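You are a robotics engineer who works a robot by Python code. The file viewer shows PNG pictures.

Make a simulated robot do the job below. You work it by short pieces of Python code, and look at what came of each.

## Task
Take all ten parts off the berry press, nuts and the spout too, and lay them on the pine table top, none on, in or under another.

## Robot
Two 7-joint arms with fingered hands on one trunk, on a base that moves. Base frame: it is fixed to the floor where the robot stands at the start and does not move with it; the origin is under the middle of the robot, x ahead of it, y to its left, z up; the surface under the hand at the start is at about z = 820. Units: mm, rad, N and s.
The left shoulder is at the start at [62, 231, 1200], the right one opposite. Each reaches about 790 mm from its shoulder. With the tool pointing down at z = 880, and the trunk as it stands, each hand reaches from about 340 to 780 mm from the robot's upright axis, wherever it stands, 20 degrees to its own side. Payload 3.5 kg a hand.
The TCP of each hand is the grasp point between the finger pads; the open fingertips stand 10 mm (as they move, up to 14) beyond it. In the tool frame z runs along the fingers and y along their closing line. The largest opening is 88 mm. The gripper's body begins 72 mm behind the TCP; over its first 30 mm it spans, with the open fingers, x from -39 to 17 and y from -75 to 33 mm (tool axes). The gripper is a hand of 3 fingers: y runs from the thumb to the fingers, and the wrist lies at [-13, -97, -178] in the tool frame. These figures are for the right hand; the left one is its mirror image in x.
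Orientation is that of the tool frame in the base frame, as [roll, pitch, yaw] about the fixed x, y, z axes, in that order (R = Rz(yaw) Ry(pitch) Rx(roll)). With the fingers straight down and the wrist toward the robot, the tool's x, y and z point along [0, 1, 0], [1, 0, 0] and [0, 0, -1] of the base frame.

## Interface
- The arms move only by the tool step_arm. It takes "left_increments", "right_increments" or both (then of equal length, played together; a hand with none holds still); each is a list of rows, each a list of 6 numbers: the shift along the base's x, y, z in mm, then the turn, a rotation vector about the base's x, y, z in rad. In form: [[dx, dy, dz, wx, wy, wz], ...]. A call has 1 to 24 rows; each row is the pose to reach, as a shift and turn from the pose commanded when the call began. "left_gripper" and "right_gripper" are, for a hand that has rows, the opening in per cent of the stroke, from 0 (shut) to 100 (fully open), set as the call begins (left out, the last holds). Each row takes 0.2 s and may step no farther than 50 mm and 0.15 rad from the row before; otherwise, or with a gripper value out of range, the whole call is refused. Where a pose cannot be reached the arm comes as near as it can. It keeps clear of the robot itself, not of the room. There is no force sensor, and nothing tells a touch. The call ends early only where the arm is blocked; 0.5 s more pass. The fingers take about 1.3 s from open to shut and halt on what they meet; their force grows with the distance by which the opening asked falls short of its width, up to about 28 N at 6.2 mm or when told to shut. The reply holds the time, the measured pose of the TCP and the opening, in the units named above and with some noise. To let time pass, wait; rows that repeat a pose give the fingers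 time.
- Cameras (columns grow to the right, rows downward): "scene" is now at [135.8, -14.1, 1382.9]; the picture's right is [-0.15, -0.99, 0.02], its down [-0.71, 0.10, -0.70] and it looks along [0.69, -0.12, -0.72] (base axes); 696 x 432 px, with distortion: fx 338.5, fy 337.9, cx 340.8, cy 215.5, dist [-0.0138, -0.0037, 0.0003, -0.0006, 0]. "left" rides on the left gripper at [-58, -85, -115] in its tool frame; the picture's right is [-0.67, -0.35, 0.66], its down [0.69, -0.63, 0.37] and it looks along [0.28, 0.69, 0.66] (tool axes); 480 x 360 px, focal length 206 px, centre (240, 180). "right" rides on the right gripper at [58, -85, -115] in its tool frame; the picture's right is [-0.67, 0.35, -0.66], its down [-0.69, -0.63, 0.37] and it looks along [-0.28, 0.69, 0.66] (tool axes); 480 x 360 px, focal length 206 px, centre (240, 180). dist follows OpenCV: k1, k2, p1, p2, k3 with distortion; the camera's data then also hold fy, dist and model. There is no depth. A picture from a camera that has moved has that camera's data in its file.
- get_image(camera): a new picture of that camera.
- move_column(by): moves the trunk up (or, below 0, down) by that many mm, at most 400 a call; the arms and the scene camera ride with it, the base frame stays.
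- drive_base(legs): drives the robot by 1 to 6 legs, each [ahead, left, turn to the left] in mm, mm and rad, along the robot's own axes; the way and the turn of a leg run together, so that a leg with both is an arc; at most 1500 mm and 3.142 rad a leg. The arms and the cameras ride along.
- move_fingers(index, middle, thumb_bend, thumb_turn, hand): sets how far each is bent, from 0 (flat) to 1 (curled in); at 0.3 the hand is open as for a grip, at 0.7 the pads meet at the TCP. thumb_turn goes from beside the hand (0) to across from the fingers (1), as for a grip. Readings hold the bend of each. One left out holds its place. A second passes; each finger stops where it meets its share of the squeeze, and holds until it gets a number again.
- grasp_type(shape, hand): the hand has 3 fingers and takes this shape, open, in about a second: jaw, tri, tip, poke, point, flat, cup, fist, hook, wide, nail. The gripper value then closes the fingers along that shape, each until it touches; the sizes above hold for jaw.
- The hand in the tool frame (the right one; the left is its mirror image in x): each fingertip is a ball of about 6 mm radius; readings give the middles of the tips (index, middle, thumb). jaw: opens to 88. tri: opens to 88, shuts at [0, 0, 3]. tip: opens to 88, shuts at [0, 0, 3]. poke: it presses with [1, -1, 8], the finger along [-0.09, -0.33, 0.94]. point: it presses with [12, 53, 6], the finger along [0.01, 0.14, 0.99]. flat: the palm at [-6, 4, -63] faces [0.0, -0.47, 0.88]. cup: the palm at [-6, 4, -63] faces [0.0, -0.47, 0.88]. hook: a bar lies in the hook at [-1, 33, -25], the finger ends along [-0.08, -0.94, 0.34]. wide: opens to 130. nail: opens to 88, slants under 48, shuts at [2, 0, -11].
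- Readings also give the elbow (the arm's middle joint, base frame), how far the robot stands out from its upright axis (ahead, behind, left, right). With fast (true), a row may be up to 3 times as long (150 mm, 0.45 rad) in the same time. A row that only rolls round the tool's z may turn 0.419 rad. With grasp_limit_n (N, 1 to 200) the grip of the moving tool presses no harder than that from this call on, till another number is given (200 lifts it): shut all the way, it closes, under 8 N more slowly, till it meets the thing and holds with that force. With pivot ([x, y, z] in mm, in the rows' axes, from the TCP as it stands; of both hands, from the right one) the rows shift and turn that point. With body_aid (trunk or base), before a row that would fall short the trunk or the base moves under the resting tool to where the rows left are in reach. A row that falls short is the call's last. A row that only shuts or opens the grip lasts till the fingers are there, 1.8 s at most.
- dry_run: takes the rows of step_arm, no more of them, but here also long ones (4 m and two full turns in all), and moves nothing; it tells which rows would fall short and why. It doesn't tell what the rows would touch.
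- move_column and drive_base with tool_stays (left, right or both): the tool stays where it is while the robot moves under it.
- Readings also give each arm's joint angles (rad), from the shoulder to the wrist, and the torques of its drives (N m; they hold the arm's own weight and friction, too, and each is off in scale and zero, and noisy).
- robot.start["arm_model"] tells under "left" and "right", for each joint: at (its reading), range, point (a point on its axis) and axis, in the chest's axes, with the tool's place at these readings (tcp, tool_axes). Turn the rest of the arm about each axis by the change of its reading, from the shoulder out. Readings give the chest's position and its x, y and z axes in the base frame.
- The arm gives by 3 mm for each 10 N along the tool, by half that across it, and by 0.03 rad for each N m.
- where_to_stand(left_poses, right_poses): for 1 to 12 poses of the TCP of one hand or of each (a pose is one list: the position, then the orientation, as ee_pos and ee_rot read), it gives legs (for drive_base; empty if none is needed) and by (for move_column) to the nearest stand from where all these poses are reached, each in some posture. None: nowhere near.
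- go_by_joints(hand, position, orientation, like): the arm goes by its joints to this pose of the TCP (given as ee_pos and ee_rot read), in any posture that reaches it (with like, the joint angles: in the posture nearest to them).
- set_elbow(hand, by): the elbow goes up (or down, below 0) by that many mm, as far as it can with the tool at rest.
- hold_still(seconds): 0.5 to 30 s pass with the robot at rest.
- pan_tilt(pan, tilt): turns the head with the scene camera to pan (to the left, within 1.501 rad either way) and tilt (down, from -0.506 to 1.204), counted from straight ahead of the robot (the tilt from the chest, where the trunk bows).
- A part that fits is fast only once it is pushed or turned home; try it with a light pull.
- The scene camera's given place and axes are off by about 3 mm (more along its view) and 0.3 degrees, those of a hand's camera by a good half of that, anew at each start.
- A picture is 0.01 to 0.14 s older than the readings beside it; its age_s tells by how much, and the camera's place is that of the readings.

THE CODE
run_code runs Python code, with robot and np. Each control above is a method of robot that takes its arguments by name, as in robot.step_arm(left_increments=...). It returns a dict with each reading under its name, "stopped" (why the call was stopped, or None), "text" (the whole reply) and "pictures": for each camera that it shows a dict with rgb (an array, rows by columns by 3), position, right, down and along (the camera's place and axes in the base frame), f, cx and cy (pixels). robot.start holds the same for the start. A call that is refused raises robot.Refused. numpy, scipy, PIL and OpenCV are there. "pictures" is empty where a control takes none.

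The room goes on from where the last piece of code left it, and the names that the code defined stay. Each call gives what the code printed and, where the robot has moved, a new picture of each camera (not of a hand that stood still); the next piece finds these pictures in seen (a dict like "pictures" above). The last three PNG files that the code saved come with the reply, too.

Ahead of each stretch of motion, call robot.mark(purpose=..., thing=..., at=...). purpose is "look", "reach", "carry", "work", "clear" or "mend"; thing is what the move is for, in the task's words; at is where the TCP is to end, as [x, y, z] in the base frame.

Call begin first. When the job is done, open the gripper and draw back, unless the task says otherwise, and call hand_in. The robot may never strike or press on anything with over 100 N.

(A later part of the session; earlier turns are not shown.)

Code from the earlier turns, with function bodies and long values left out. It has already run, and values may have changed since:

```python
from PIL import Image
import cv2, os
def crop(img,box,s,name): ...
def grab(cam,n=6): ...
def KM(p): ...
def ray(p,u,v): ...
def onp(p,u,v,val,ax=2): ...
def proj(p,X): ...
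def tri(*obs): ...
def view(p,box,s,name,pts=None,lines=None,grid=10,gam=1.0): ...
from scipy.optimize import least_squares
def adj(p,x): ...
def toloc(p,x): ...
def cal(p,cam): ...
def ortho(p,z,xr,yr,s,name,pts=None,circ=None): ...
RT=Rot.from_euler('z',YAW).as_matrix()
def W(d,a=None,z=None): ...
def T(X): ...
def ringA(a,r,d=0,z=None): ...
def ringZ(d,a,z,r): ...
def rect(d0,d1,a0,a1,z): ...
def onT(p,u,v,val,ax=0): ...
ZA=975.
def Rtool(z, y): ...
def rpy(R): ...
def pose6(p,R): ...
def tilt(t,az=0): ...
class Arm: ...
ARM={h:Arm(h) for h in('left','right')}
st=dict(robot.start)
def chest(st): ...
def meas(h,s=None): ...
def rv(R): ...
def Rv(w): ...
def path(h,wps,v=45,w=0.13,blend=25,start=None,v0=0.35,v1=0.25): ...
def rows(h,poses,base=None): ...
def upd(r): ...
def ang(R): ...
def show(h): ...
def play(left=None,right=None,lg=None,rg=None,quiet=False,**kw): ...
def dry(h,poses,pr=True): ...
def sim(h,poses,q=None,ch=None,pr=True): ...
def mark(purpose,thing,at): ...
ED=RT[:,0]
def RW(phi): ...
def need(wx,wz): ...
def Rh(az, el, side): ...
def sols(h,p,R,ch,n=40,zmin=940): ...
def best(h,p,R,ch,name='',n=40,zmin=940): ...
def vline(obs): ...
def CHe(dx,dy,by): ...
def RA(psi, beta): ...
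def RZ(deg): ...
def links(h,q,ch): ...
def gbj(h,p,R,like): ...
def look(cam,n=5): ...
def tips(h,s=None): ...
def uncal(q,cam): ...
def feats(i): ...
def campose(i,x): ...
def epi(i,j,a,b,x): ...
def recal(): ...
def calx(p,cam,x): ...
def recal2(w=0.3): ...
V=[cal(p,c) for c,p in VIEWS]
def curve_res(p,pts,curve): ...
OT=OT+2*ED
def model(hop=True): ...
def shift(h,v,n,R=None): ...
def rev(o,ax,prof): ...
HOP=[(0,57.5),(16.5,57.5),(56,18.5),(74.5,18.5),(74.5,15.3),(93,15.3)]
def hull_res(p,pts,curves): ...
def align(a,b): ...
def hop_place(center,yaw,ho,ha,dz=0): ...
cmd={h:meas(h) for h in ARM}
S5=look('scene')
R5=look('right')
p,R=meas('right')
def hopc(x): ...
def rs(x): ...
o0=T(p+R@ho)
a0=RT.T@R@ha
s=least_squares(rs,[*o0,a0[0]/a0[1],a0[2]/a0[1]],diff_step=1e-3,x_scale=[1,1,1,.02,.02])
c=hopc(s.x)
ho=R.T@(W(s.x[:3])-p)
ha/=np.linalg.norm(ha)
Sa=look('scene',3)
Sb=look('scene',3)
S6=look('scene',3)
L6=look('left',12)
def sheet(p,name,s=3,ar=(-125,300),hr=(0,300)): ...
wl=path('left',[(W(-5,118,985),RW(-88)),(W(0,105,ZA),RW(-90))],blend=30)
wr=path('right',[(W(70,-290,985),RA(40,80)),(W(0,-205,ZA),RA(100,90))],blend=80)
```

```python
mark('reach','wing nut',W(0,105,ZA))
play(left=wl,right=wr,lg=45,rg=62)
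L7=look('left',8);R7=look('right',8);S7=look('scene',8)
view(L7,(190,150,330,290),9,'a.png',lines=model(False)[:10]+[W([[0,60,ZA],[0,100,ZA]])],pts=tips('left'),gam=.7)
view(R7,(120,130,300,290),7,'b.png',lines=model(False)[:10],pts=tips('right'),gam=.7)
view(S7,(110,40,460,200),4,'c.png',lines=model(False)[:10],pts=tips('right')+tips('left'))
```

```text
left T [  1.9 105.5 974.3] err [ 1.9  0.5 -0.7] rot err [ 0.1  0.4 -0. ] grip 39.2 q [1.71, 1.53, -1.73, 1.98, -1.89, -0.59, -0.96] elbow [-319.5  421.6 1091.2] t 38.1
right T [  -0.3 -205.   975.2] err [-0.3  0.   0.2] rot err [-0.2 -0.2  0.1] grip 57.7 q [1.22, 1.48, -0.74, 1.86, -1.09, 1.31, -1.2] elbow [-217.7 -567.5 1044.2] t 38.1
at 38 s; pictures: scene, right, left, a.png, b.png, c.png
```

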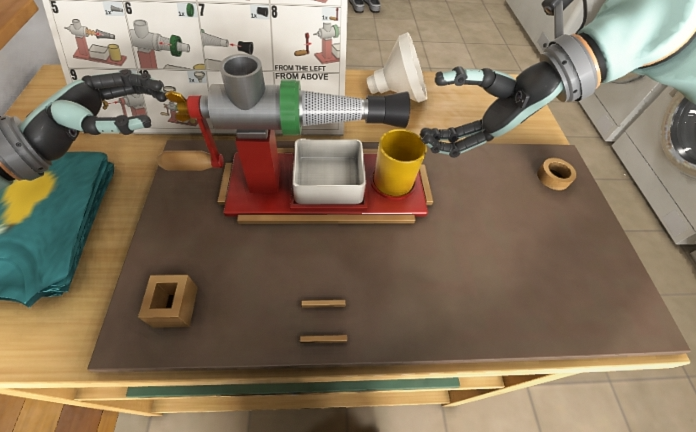

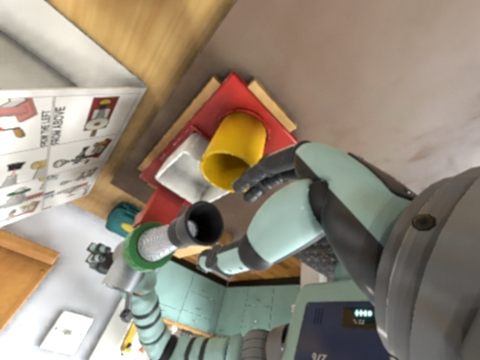

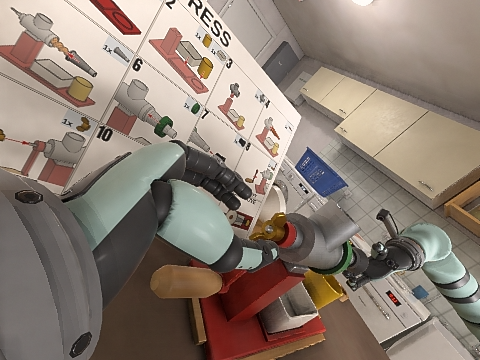

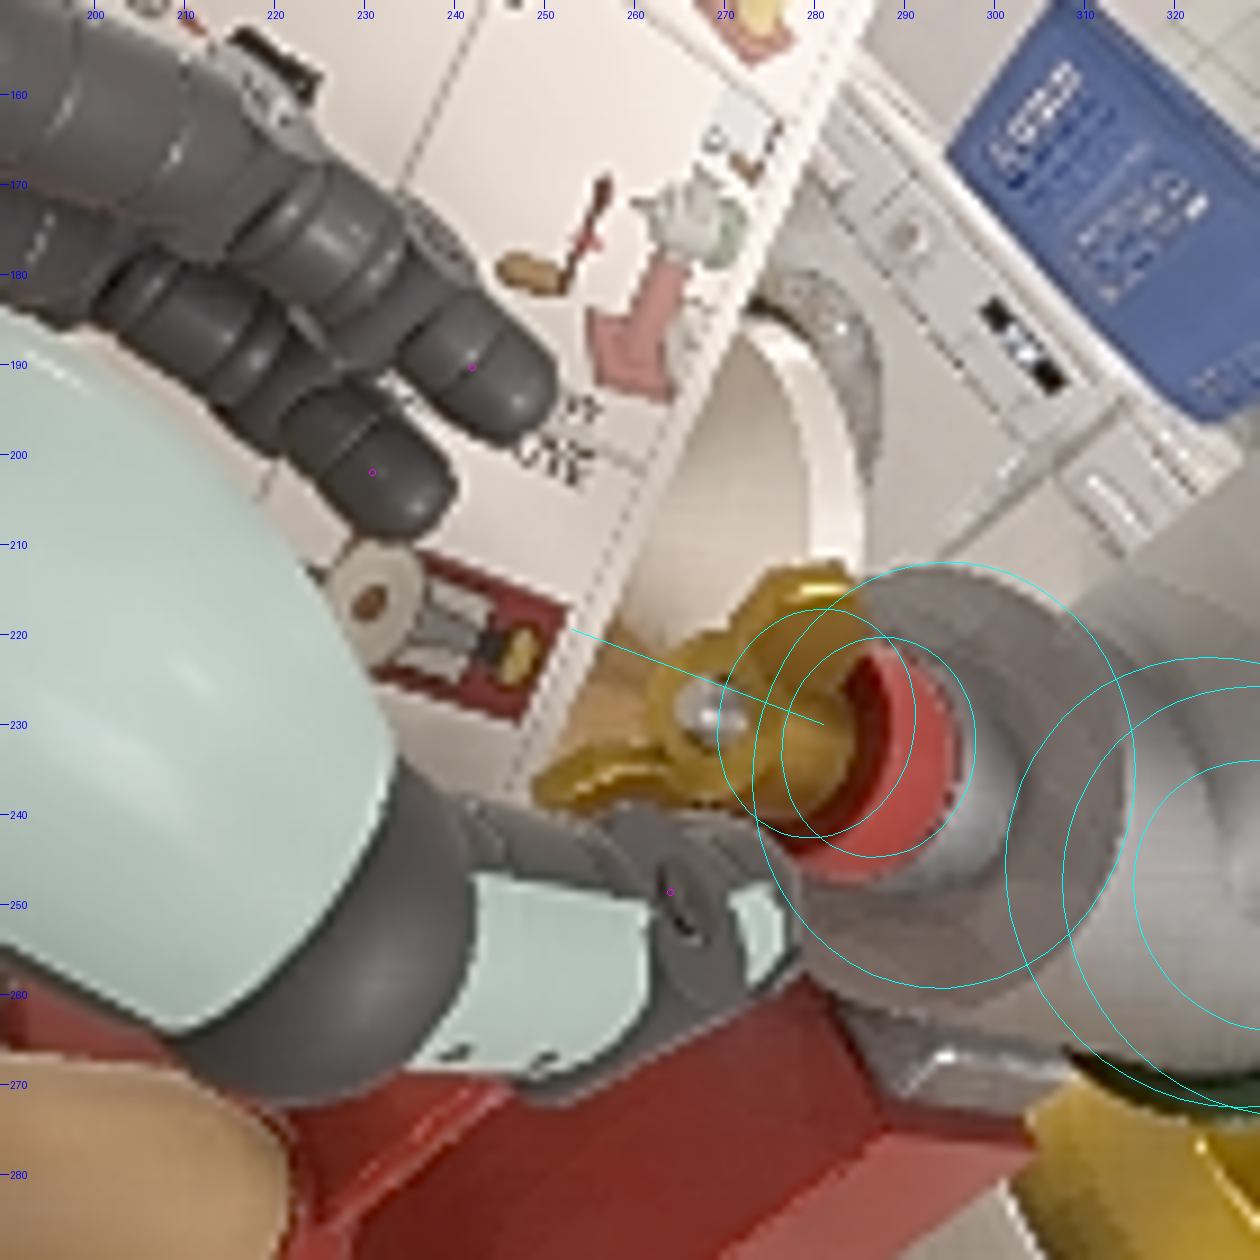

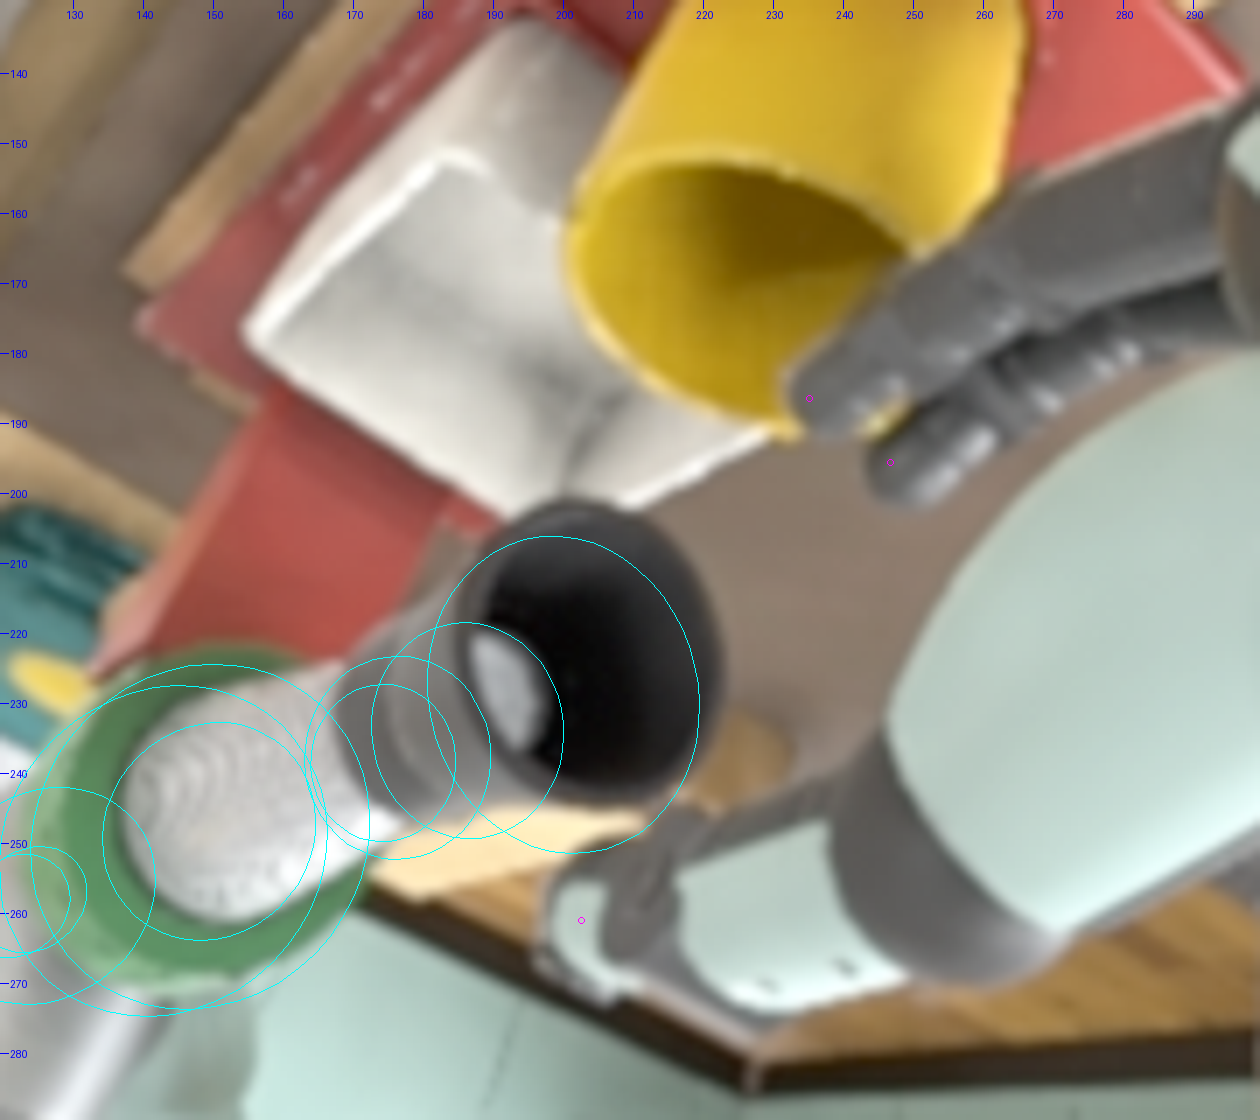

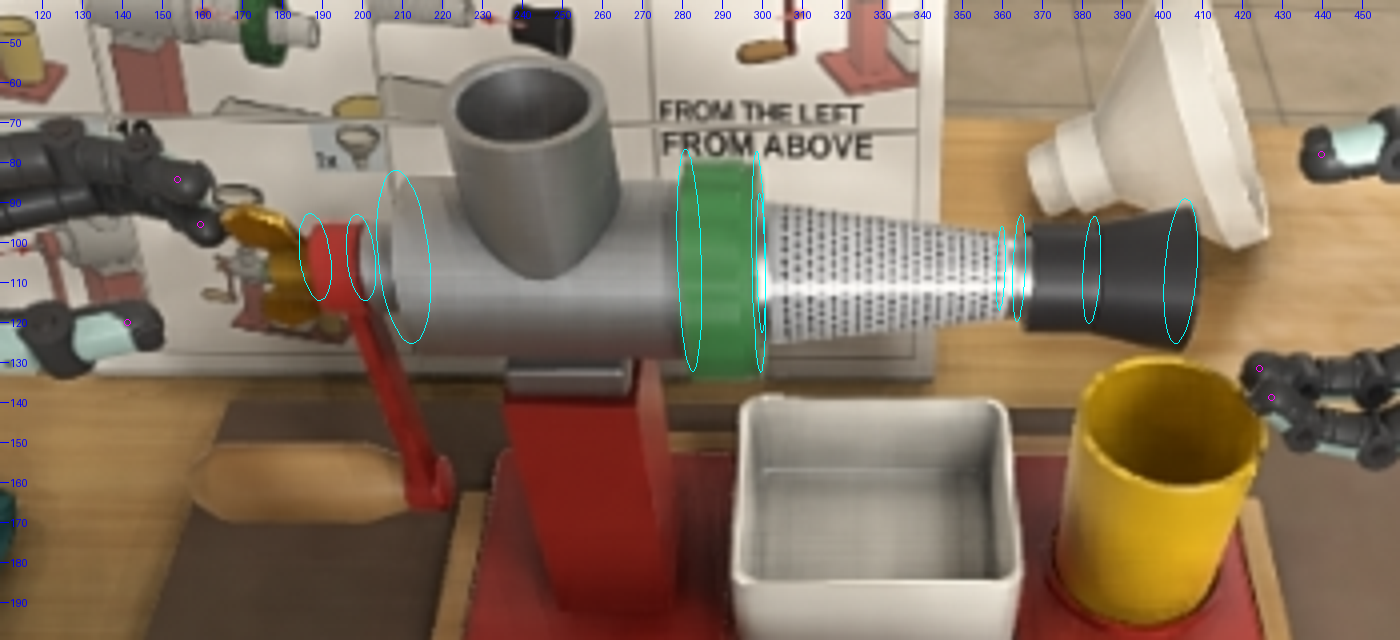

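```python
X,e=tri((V[7],238,216.3),(V[8],101.5,209),(L7,268.3,228.5),(S7,174.3,106));print('stud',T(X),e)
X,e=tri((V[7],238,216.3),(V[8],101.5,209),(L7,268.3,228.5));print('stud',T(X),e)
def fitA(obs,x0,r=None):
    f=lambda x:np.concatenate([curve_res(p,P,ringA(x[0],r or x[3],x[1],x[2])) for p,P in obs])
    s=least_squares(f,x0);return s.x,np.abs(s.fun).mean().round(2)
print('spout end',fitA([(R7,[(184.5,218),(190,205.5),(202,200.5),(214,205),(222.5,224),(218,239),(205,245.5),(190,237)]),(S7,[(405.5,91),(409.2,102),(408.5,116),(404.5,126.5)]),(V[0],[(421.8,188.3),(424.5,199),(422,209.5)])],[-171,0,972,19]))
print('barrel end',fitA([(L7,[(296,212),(307,216),(314.5,233),(312,249),(303,259),(291,261.5),(281,257.5)]),(S7,[(207.5,84),(203.5,93),(211.5,127)]),(V[7],[(259,206.5),(268,210.5),(270,222),(266,233)])],[38,0,972,22]))
print('ring',fitA([(R7,[(150,221.5),(133,229),(123,247),(128,265),(147,271),(166,261)]),(S7,[(296,79.5),(299.5,105),(296,134.5)])],[-54,0,972,28]))
print('wing tips',onT(L7,250,238,82,1),onT(L7,275,214,82,1),tri((L7,251,237.5),(S7,176.5,118),(V[8],95.5,208))[0]@RT-OT@RT,tri((L7,275,214.5),(S7,166.5,93.5),(V[8],99.5,201.5))[0]@RT-OT@RT)
view(S7,(150,75,230,135),16,'c.png',grid=5)
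```

```text
stud [  0.   76.4 972.4] [1.1 1.1 0.5 1.3]
stud [  0.7  75.3 971.7] [0.8 0.5 0.3]
spout end (array([-171.8,    0.2,  969.9,   19.4]), np.float64(0.74))
barrel end (array([ 38.2,   0.9, 973. ,  23.5]), np.float64(0.5))
ring (array([-52.7,   1.2, 972.1,  29.3]), np.float64(0.62))
wing tips [  0.9  82.  955.7] [  2.4  82.  985.8] [  1.2  81.5 955.8] [  1.7  81.9 985.7]
at 38 s; pictures: c.png
```

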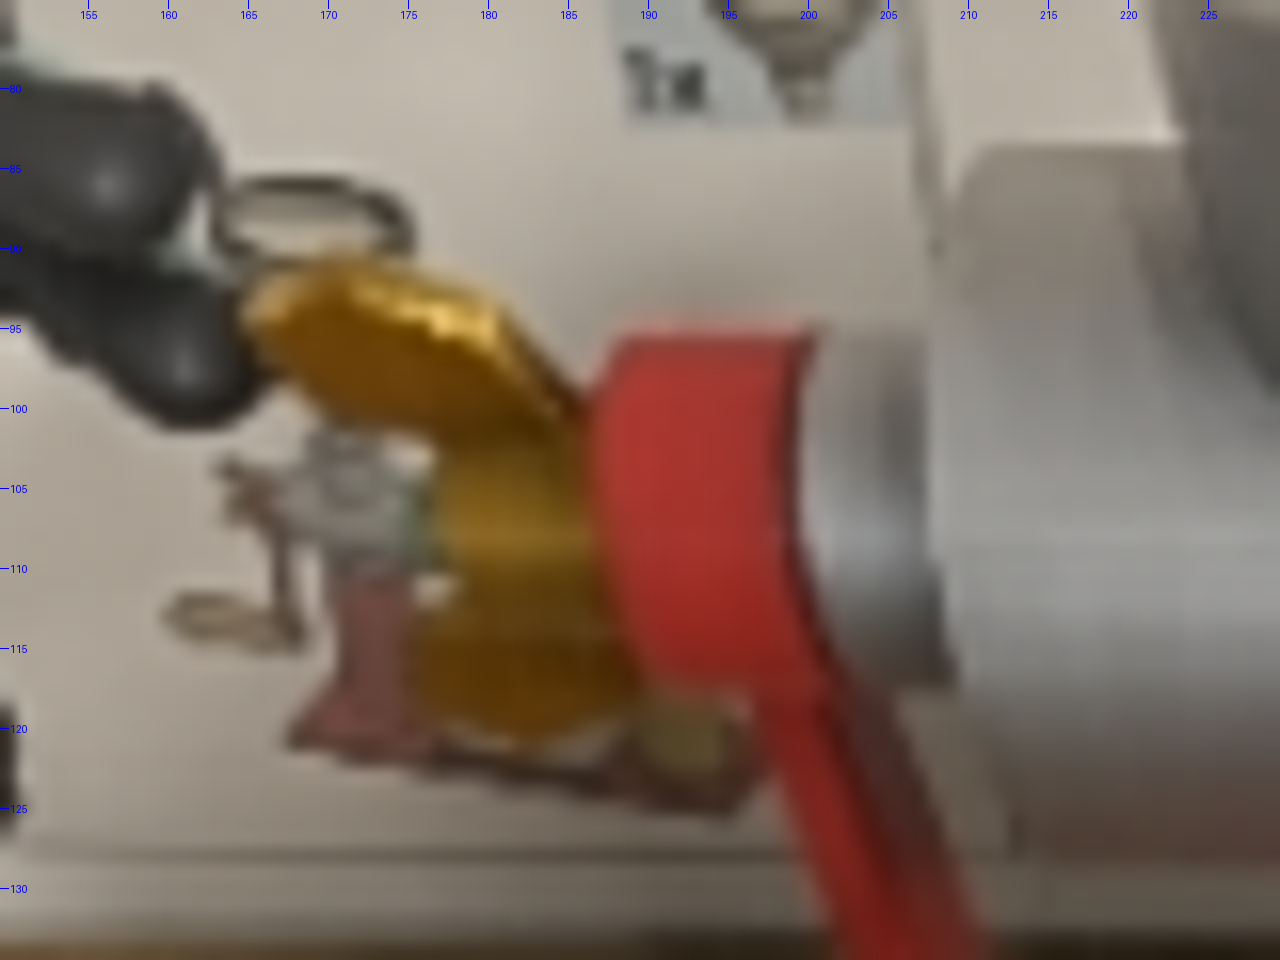

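```python
ZA=971.8;OT=OT+0.8*ED
print(st['left_fingertips'])
def resync(h,k=1.0):
    p,R=meas(h); cmd[h]=(p,R)
resync('left');resync('right')
AN=74.5
mark('reach','wing nut',W(0,AN,ZA))
play(left=path('left',[(W(0,AN,ZA),RW(-90))],v=14))
play(left=[cmd['left']],lg=0)
print(st['left_fingertips'],[T(x) for x in tips('left')])
La=look('left',4)
def roll(h,Rf,a0,a1,step=14):
    n=int(np.ceil(abs(a1-a0)/step));u=np.arange(1,n+2)/(n+1.)
    wts=np.ones(n+1);wts[0]=wts[-1]=.5;u=np.cumsum(wts)/wts.sum()
    R0_=cmd[h][1];sg=np.sign((rv(Rf(a0+1)@Rf(a0).T))@R0_[:,2])
    return [(cmd[h][0],R0_@Rv([0,0,sg*np.radians((a1-a0)*x)])) for x in u]
mark('work','wing nut',W(0,AN,ZA))
play(left=roll('left',RW,-90,-50,12))
print(st['left_fingertips'],st['left_joint torques'])
Lb=look('left',4);Sb=look('scene',4)
view(La,(200,160,330,290),7,'a.png',gam=.7);view(Lb,(200,160,330,290),7,'b.png',gam=.7);view(Sb,(110,40,310,200),6,'c.png')
```

```text
[[-5.4, 24.5, 2.1], [9.1, 24.6, 2.7], [0.2, -27.4, 1.7]]
left T [ -0.4  72.5 973. ] err [-0.4 -2.   1.2] rot err [-0.1 -0.   0. ] grip 39.2 q [1.69, 1.47, -1.69, 2.03, -1.72, -0.53, -1.18] elbow [-301.8  417.6 1085.7] t 39.8
left T [ -1.3  73.7 974. ] err [-1.3 -0.8  2.2] rot err [-0.1 -0.1  0.1] grip 9.3 q [1.69, 1.47, -1.68, 2.03, -1.72, -0.53, -1.18] elbow [-301.8  417.6 1085.7] t 41.9
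[[-4.2, 8.8, 2.6], [8.5, 12.2, 2.9], [-0.9, -8.0, 1.9]] [array([  7.5,  71.1, 978.2]), array([ 10.9,  70.8, 965.5]), array([ -9.3,  71.8, 974.9])]
left T [  2.   73.7 974.3] err [ 2.  -0.8  2.5] rot err [ 0.2 -0.5  0.5] grip 7.2 q [2.37, 1.4, -2.33, 1.99, -2.32, -0.43, 0.11] elbow [-296.6  379.3 1178.4] t 43.4
[[-4.9, 5.2, 1.9], [10.0, 11.5, 2.6], [-6.6, -3.2, 0.2]] [10.42, -1.34, 2.61, 1.39, -0.64, -0.78, -0.26]
at 43 s; pictures: scene, left, a.png, b.png, c.png
```

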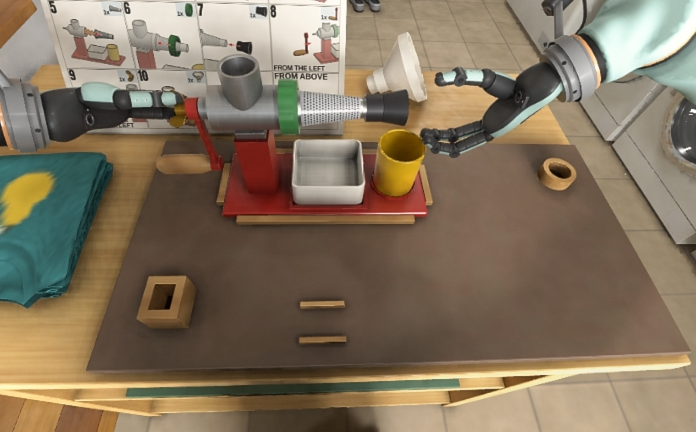

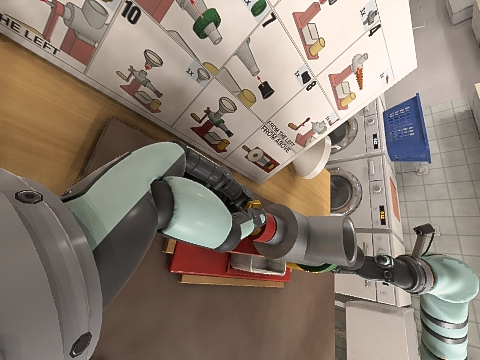

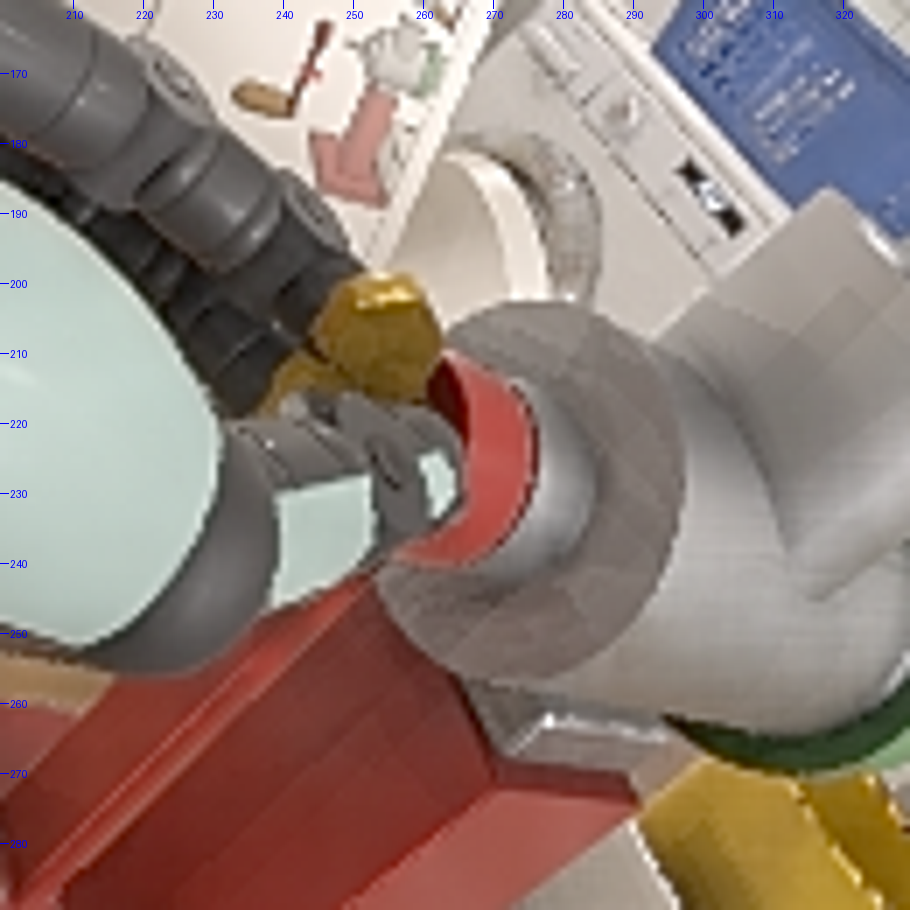

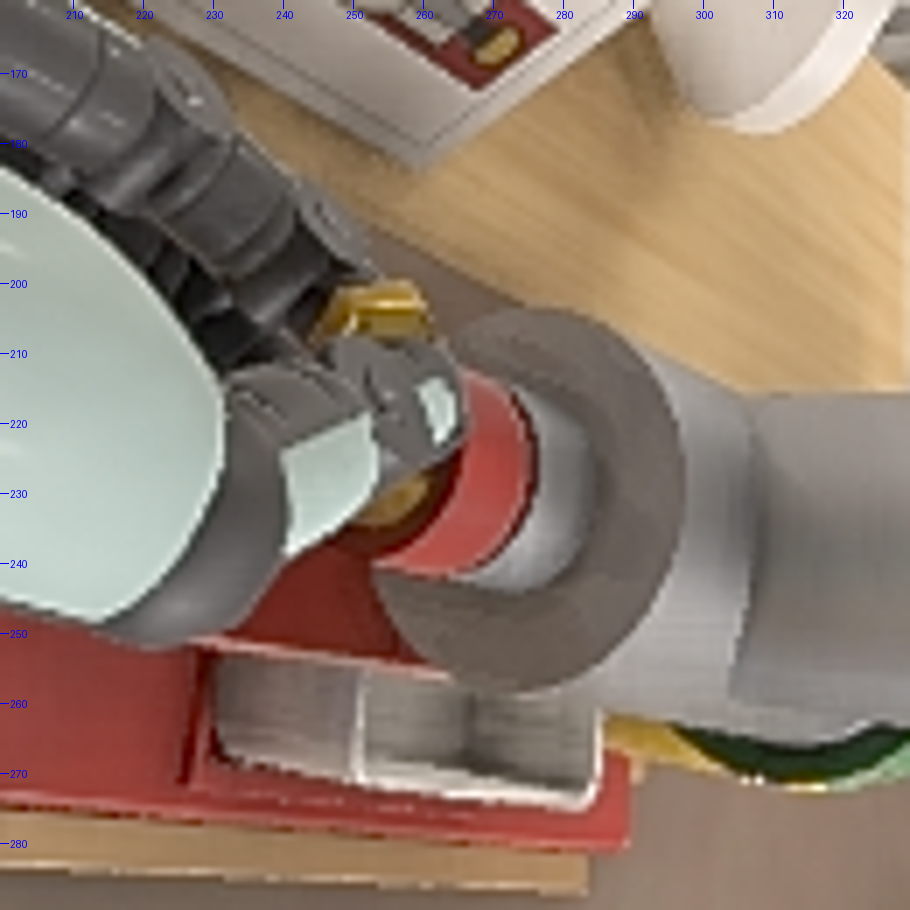

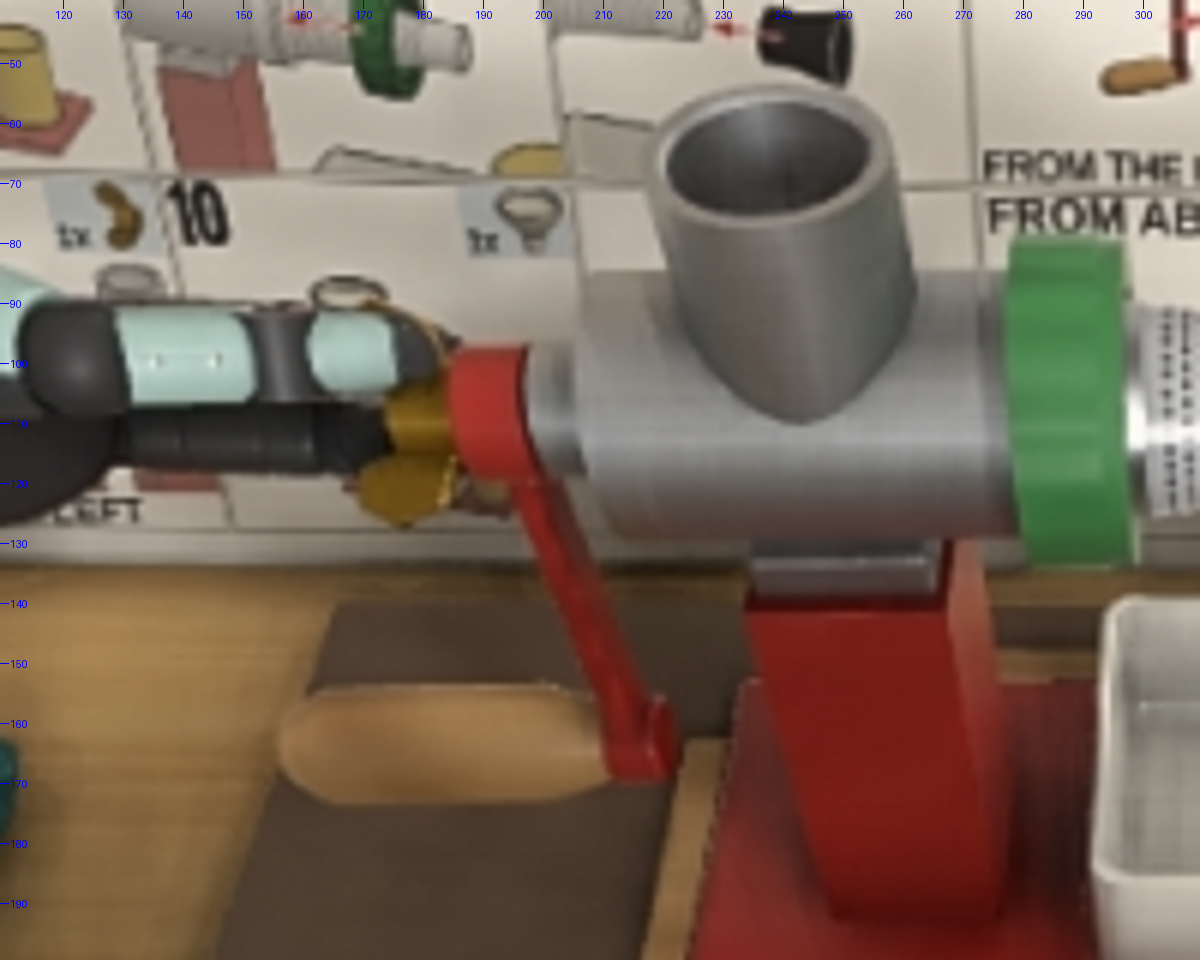

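```python
def truecmd(h):
    out=[]
    for o in(0,.25,.5,.75):
        r=robot.dry_run(**{h+'_increments':[[o,o,o,0,0,0]]});k=[x for x in r if 'fingertips' in x][0]
        out.append((np.array(r[k])-o-np.array(st[h+'_fingertips'])@cmd[h][1].T).mean(0))
    return np.mean(out,0)
for h in ARM: print(h,T(truecmd(h)),T(cmd[h][0]),T(meas(h)[0]))
```

```text
left [ -1.7  74.  972.1] [ -0.   74.5 971.8] [  2.   73.7 974.3]
right [  -0.1 -205.4  974.1] [  -1.1 -205.   975.2] [   1.8 -206.9  974. ]
at 43 s; pictures: scene
```

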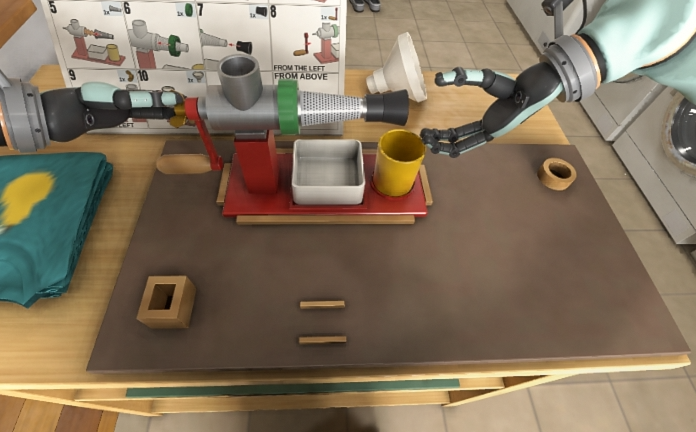

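```python
def sync(h): cmd[h]=(truecmd(h),cmd[h][1])
sync('left');sync('right')
def ltips(h='left'): print(st[h+'_fingertips'],[T(x) for x in tips(h)])
play(left=roll('left',RW,-50,52,15));ltips()
La=look('left',4);Sa=look('scene',4)
play(left=shift('left',[0,3.5,0],1));ltips()
Lb=look('left',4);Sb=look('scene',4)
def side(ps,box,s,name,gam=.75):
    im=np.hstack([(255*(p['rgb'][box[1]:box[3],box[0]:box[2]]/255.)**gam).astype(np.uint8) for p in ps]);Image.fromarray(im).resize((int(im.shape[1]*s),int(im.shape[0]*s)),Image.BICUBIC).save(name)
side([La,Lb],(215,170,305,270),8,'a.png');side([Sa,Sb],(140,70,230,170),8,'b.png')
```

```text
left T [  4.   74.1 969.1] err [ 5.7  0.1 -3. ] rot err [ 0.9 -0.3  0.3] grip 5.7 q [2.23, 0.98, -2.29, 1.25, -2.23, -1.99, 2.71] elbow [-201.   296.3 1157.4] t 45.4
[[-4.9, 5.2, 1.9], [11.6, 10.4, 2.2], [-4.1, -3.3, 0.8]] [array([  2.9,  72.3, 962. ]), array([-11.4,  71.8, 971.7]), array([  9.1,  73.4, 967.9])]
left T [  4.1  74.1 969.2] err [ 5.8 -3.4 -2.9] rot err [ 0.6  0.1 -0. ] grip 5.7 q [2.23, 0.98, -2.29, 1.24, -2.22, -2.01, 2.72] elbow [-198.3  294.3 1151. ] t 46.0
[[-4.9, 5.2, 1.9], [11.6, 10.4, 2.2], [-4.0, -3.1, 1.4]] [array([  3. ,  72.3, 962.1]), array([-11.3,  71.9, 971.9]), array([  9. ,  72.7, 967.9])]
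at 46 s; pictures: scene, left, a.png, b.png
```

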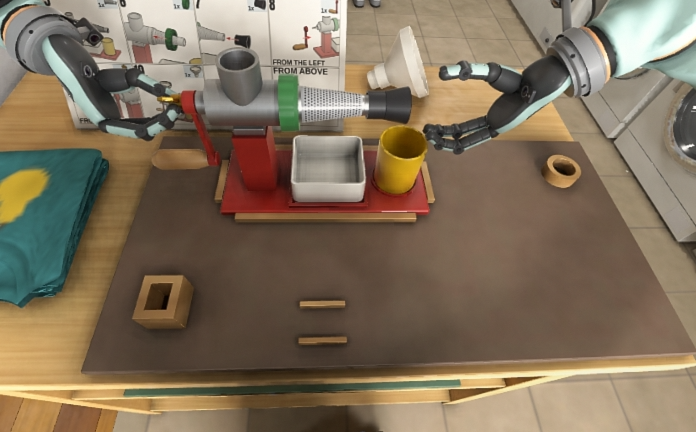

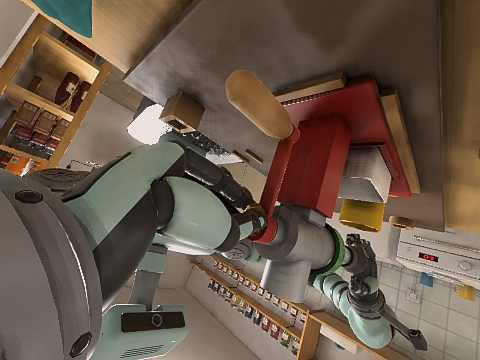

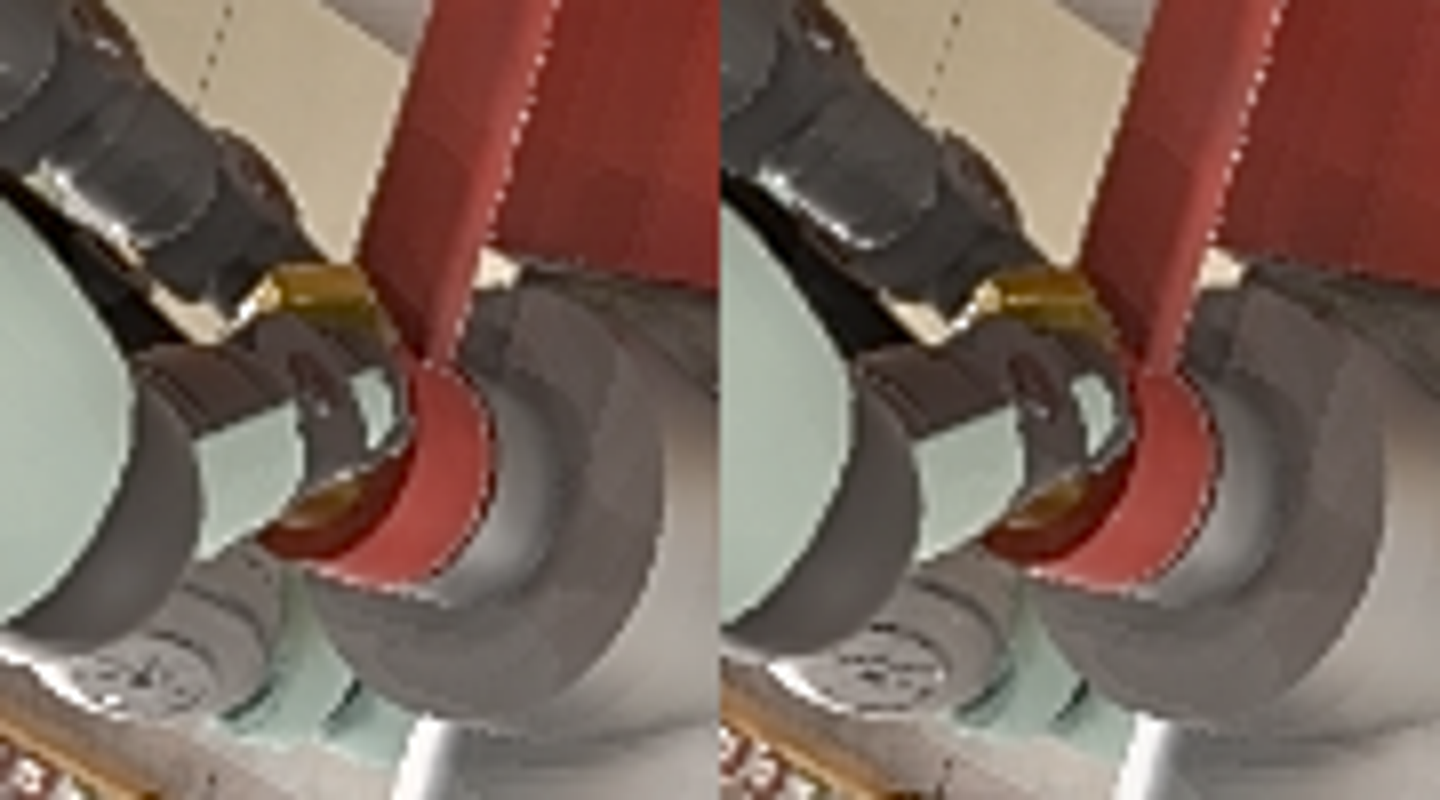

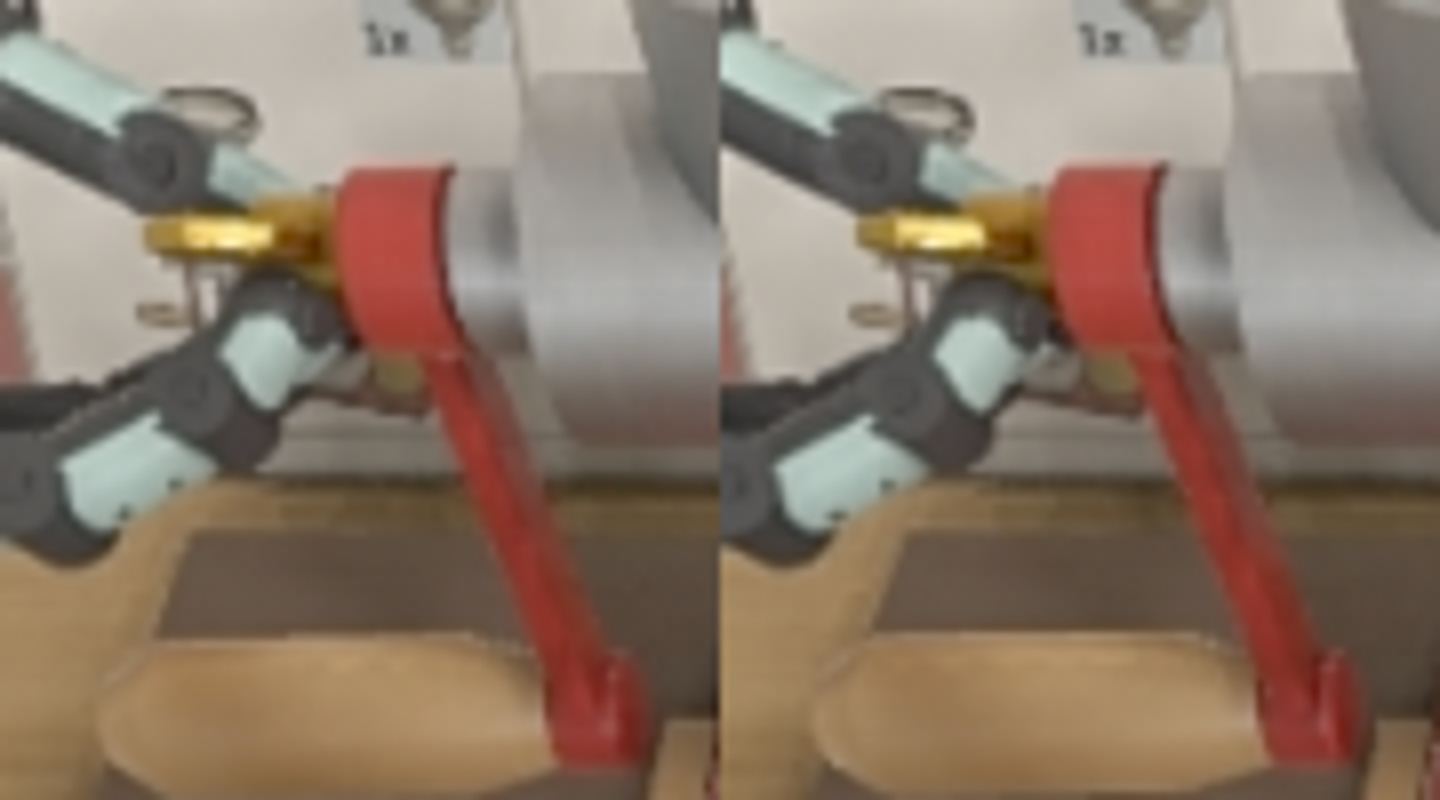

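```python
print(tri((V[0],170,260),(V[1],268.5,248),(V[3],114,281),(S7,28,199)))
c_=links('left',S7['st']['left_joint angles'],chest(S7['st']));print(c_)
p,R=meas('right',S7['st']);c,Rc=chest(S7['st']);t,_,Ps,As=ARM['right'].fk(S7['st']['right_joint angles']);Ps=c+Ps@Rc.T
def sph(p,X,r):
    v=X-p['position'];v/=np.linalg.norm(v);return rev(X,v,[(0,r)])[0]
view(S7,(420,0,696,180),5,'a.png',lines=[sph(S7,Ps[5],50),sph(S7,Ps[6],38)],pts=Ps[3:])
p,R=meas('right',S6['st']);c,Rc=chest(S6['st']);t,_,Ps,As=ARM['right'].fk(S6['st']['right_joint angles']);Ps=c+Ps@Rc.T
view(S6,(420,30,696,280),4,'b.png',lines=[sph(S6,Ps[5],50),sph(S6,Ps[6],38),sph(S6,Ps[4],50)],pts=Ps[3:])
dry('left',[(W(0,75,ZA),RW(f)) for f in range(40,-121,-20)]+[(W(0,75,ZA),RW(f)) for f in range(-100,61,20)])
```

```text
(array([582.2, 255. , 835.6]), array([1.1, 7.9, 4.6, 5. ]))
{'tcp': array([ -3.1, 105.8, 978.4]), 'el': array([-318. ,  423.1, 1091.4]), 'wr': array([-100.2,  283.6,  966.1]), 'cam': array([ -88.1,  220.7, 1036.7])}
18 every row is in reach
at 46 s; pictures: scene, a.png, b.png
```

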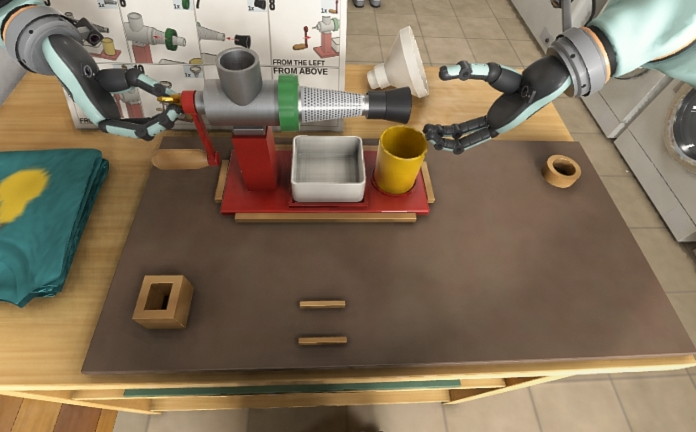

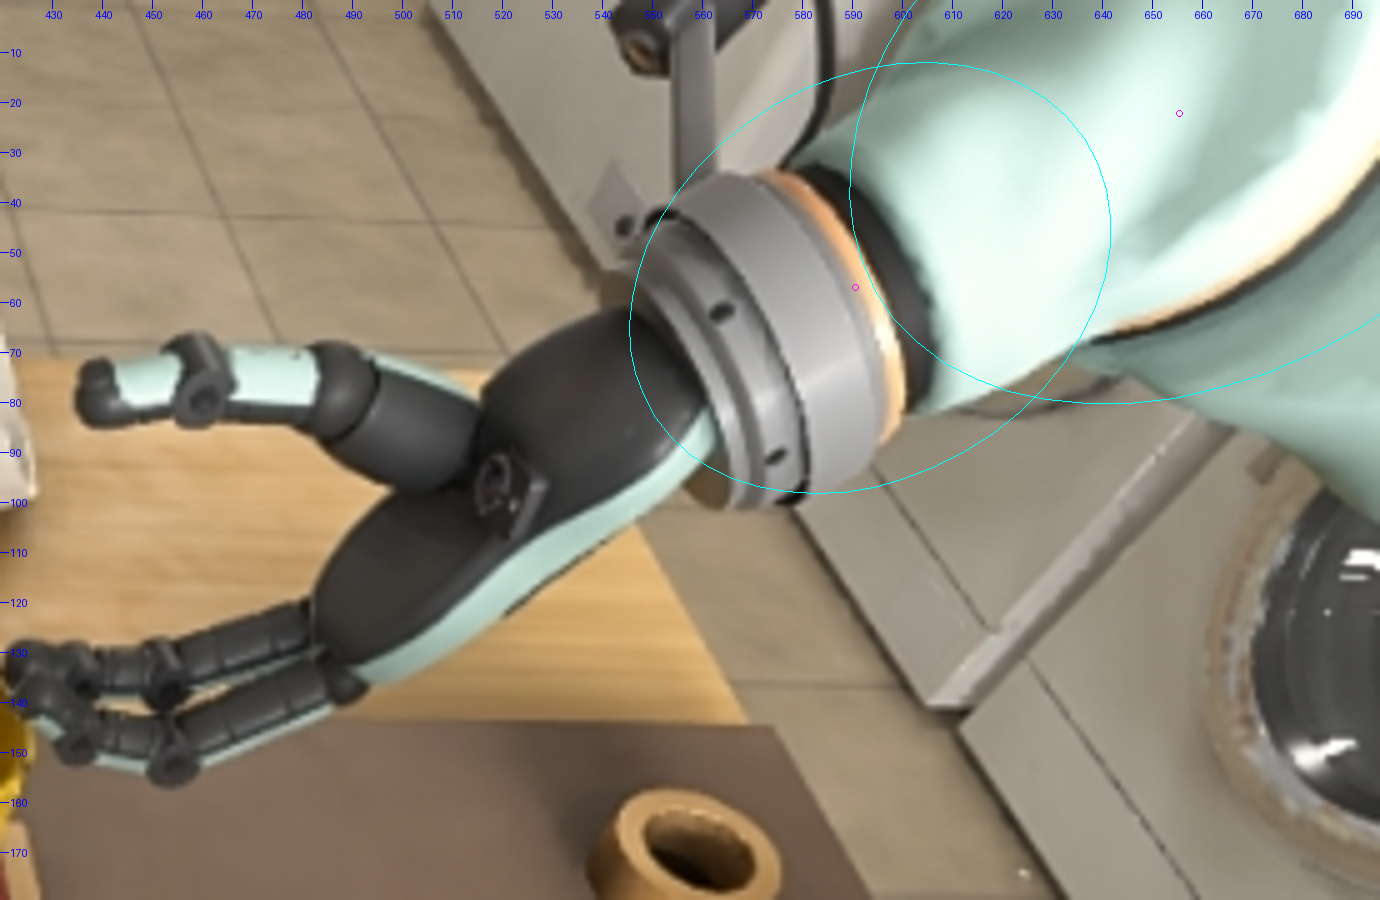

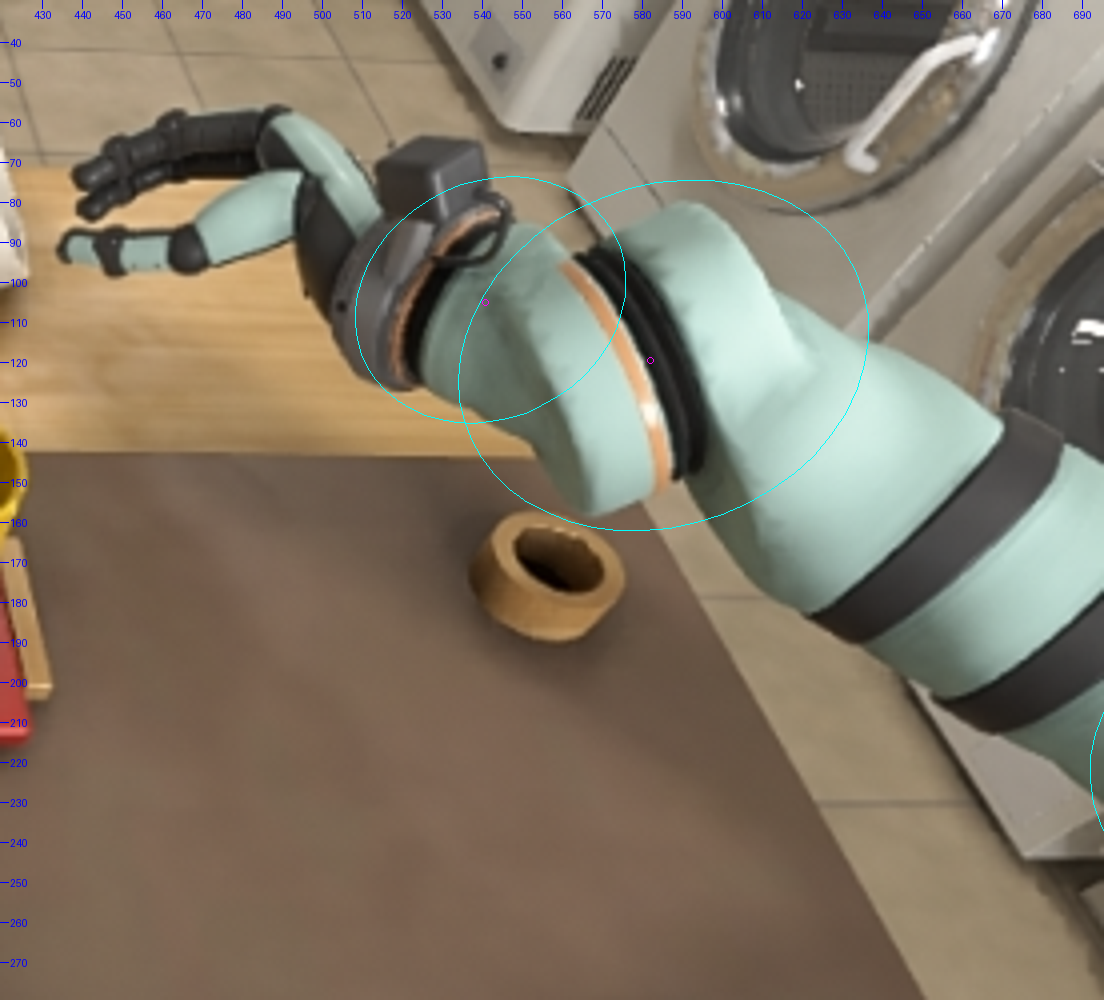

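```python
PH=52
def stroke_w(an,p0=-122,p1=55,pull=3.5,c=(0,971.3)):
    global PH
    mark('work','wing nut',W(c[0],an,c[1]))
    P=W(c[0],an,c[1]);R0_=cmd['left'][1]
    back=roll('left',RW,PH,p0,23.5)
    play(left=[(P,R0_)]*3+[(P,R) for _,R in back],lg=55,quiet=True);show('left')
    Lo=look('left',3)
    play(left=[cmd['left']],lg=0,quiet=True);ltips()
    play(left=roll('left',RW,p0,p1,17),quiet=True);show('left');ltips();PH=p1
    a0=T(meas('left')[0])[1]
    if pull:
        play(left=shift('left',[0,pull,0],1),quiet=True);print('followed',round(T(meas('left')[0])[1]-a0,1));ltips()
    return Lo,look('left',3),look('scene',4)
Lo,Lc,Sc=stroke_w(74.5)
side([Lo,Lc],(215,170,305,270),8,'a.png');side([Sb,Sc],(140,70,230,170),8,'b.png')
```

```text
left T [  1.1  73.1 970. ] err [ 1.1 -1.4 -1.3] rot err [ 0.4 -0.   0.1] grip 48.4 q [1.11, 1.3, -1.03, 1.89, -2.06, -0.69, -1.39] elbow [-301.1  420.2  977.9] t 48.8
[[-4.9, 10.0, 2.4], [8.5, 8.2, 3.3], [0.7, -11.5, 1.1]] [array([  6. ,  71.9, 981.4]), array([ 11.6,  71. , 969.1]), array([ -9.3,  73.2, 965.3])]
left T [  1.3  74.7 971.6] err [1.3 0.2 0.3] rot err [ 0.4 -0.1  0. ] grip 6.0 q [2.21, 0.96, -2.28, 1.21, -2.17, -2.06, 2.79] elbow [-198.5  294.1 1151.1] t 54.1
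[[-6.5, 8.2, 2.8], [9.8, 7.6, 3.3], [-1.8, -7.8, 1.2]] [array([ -1.7,  72. , 961.6]), array([-10.6,  71.4, 975.2]), array([  8.7,  73.5, 974.6])]
followed 1.4
[[-7.3, 10.3, 2.6], [8.8, 8.2, 3.3], [-1.9, -9.6, 1.7]] [array([ -5. ,  73.6, 960.7]), array([-12.5,  72.8, 975. ]), array([  8.2,  74.4, 976.6])]
at 55 s; pictures: scene, left, a.png, b.png
```

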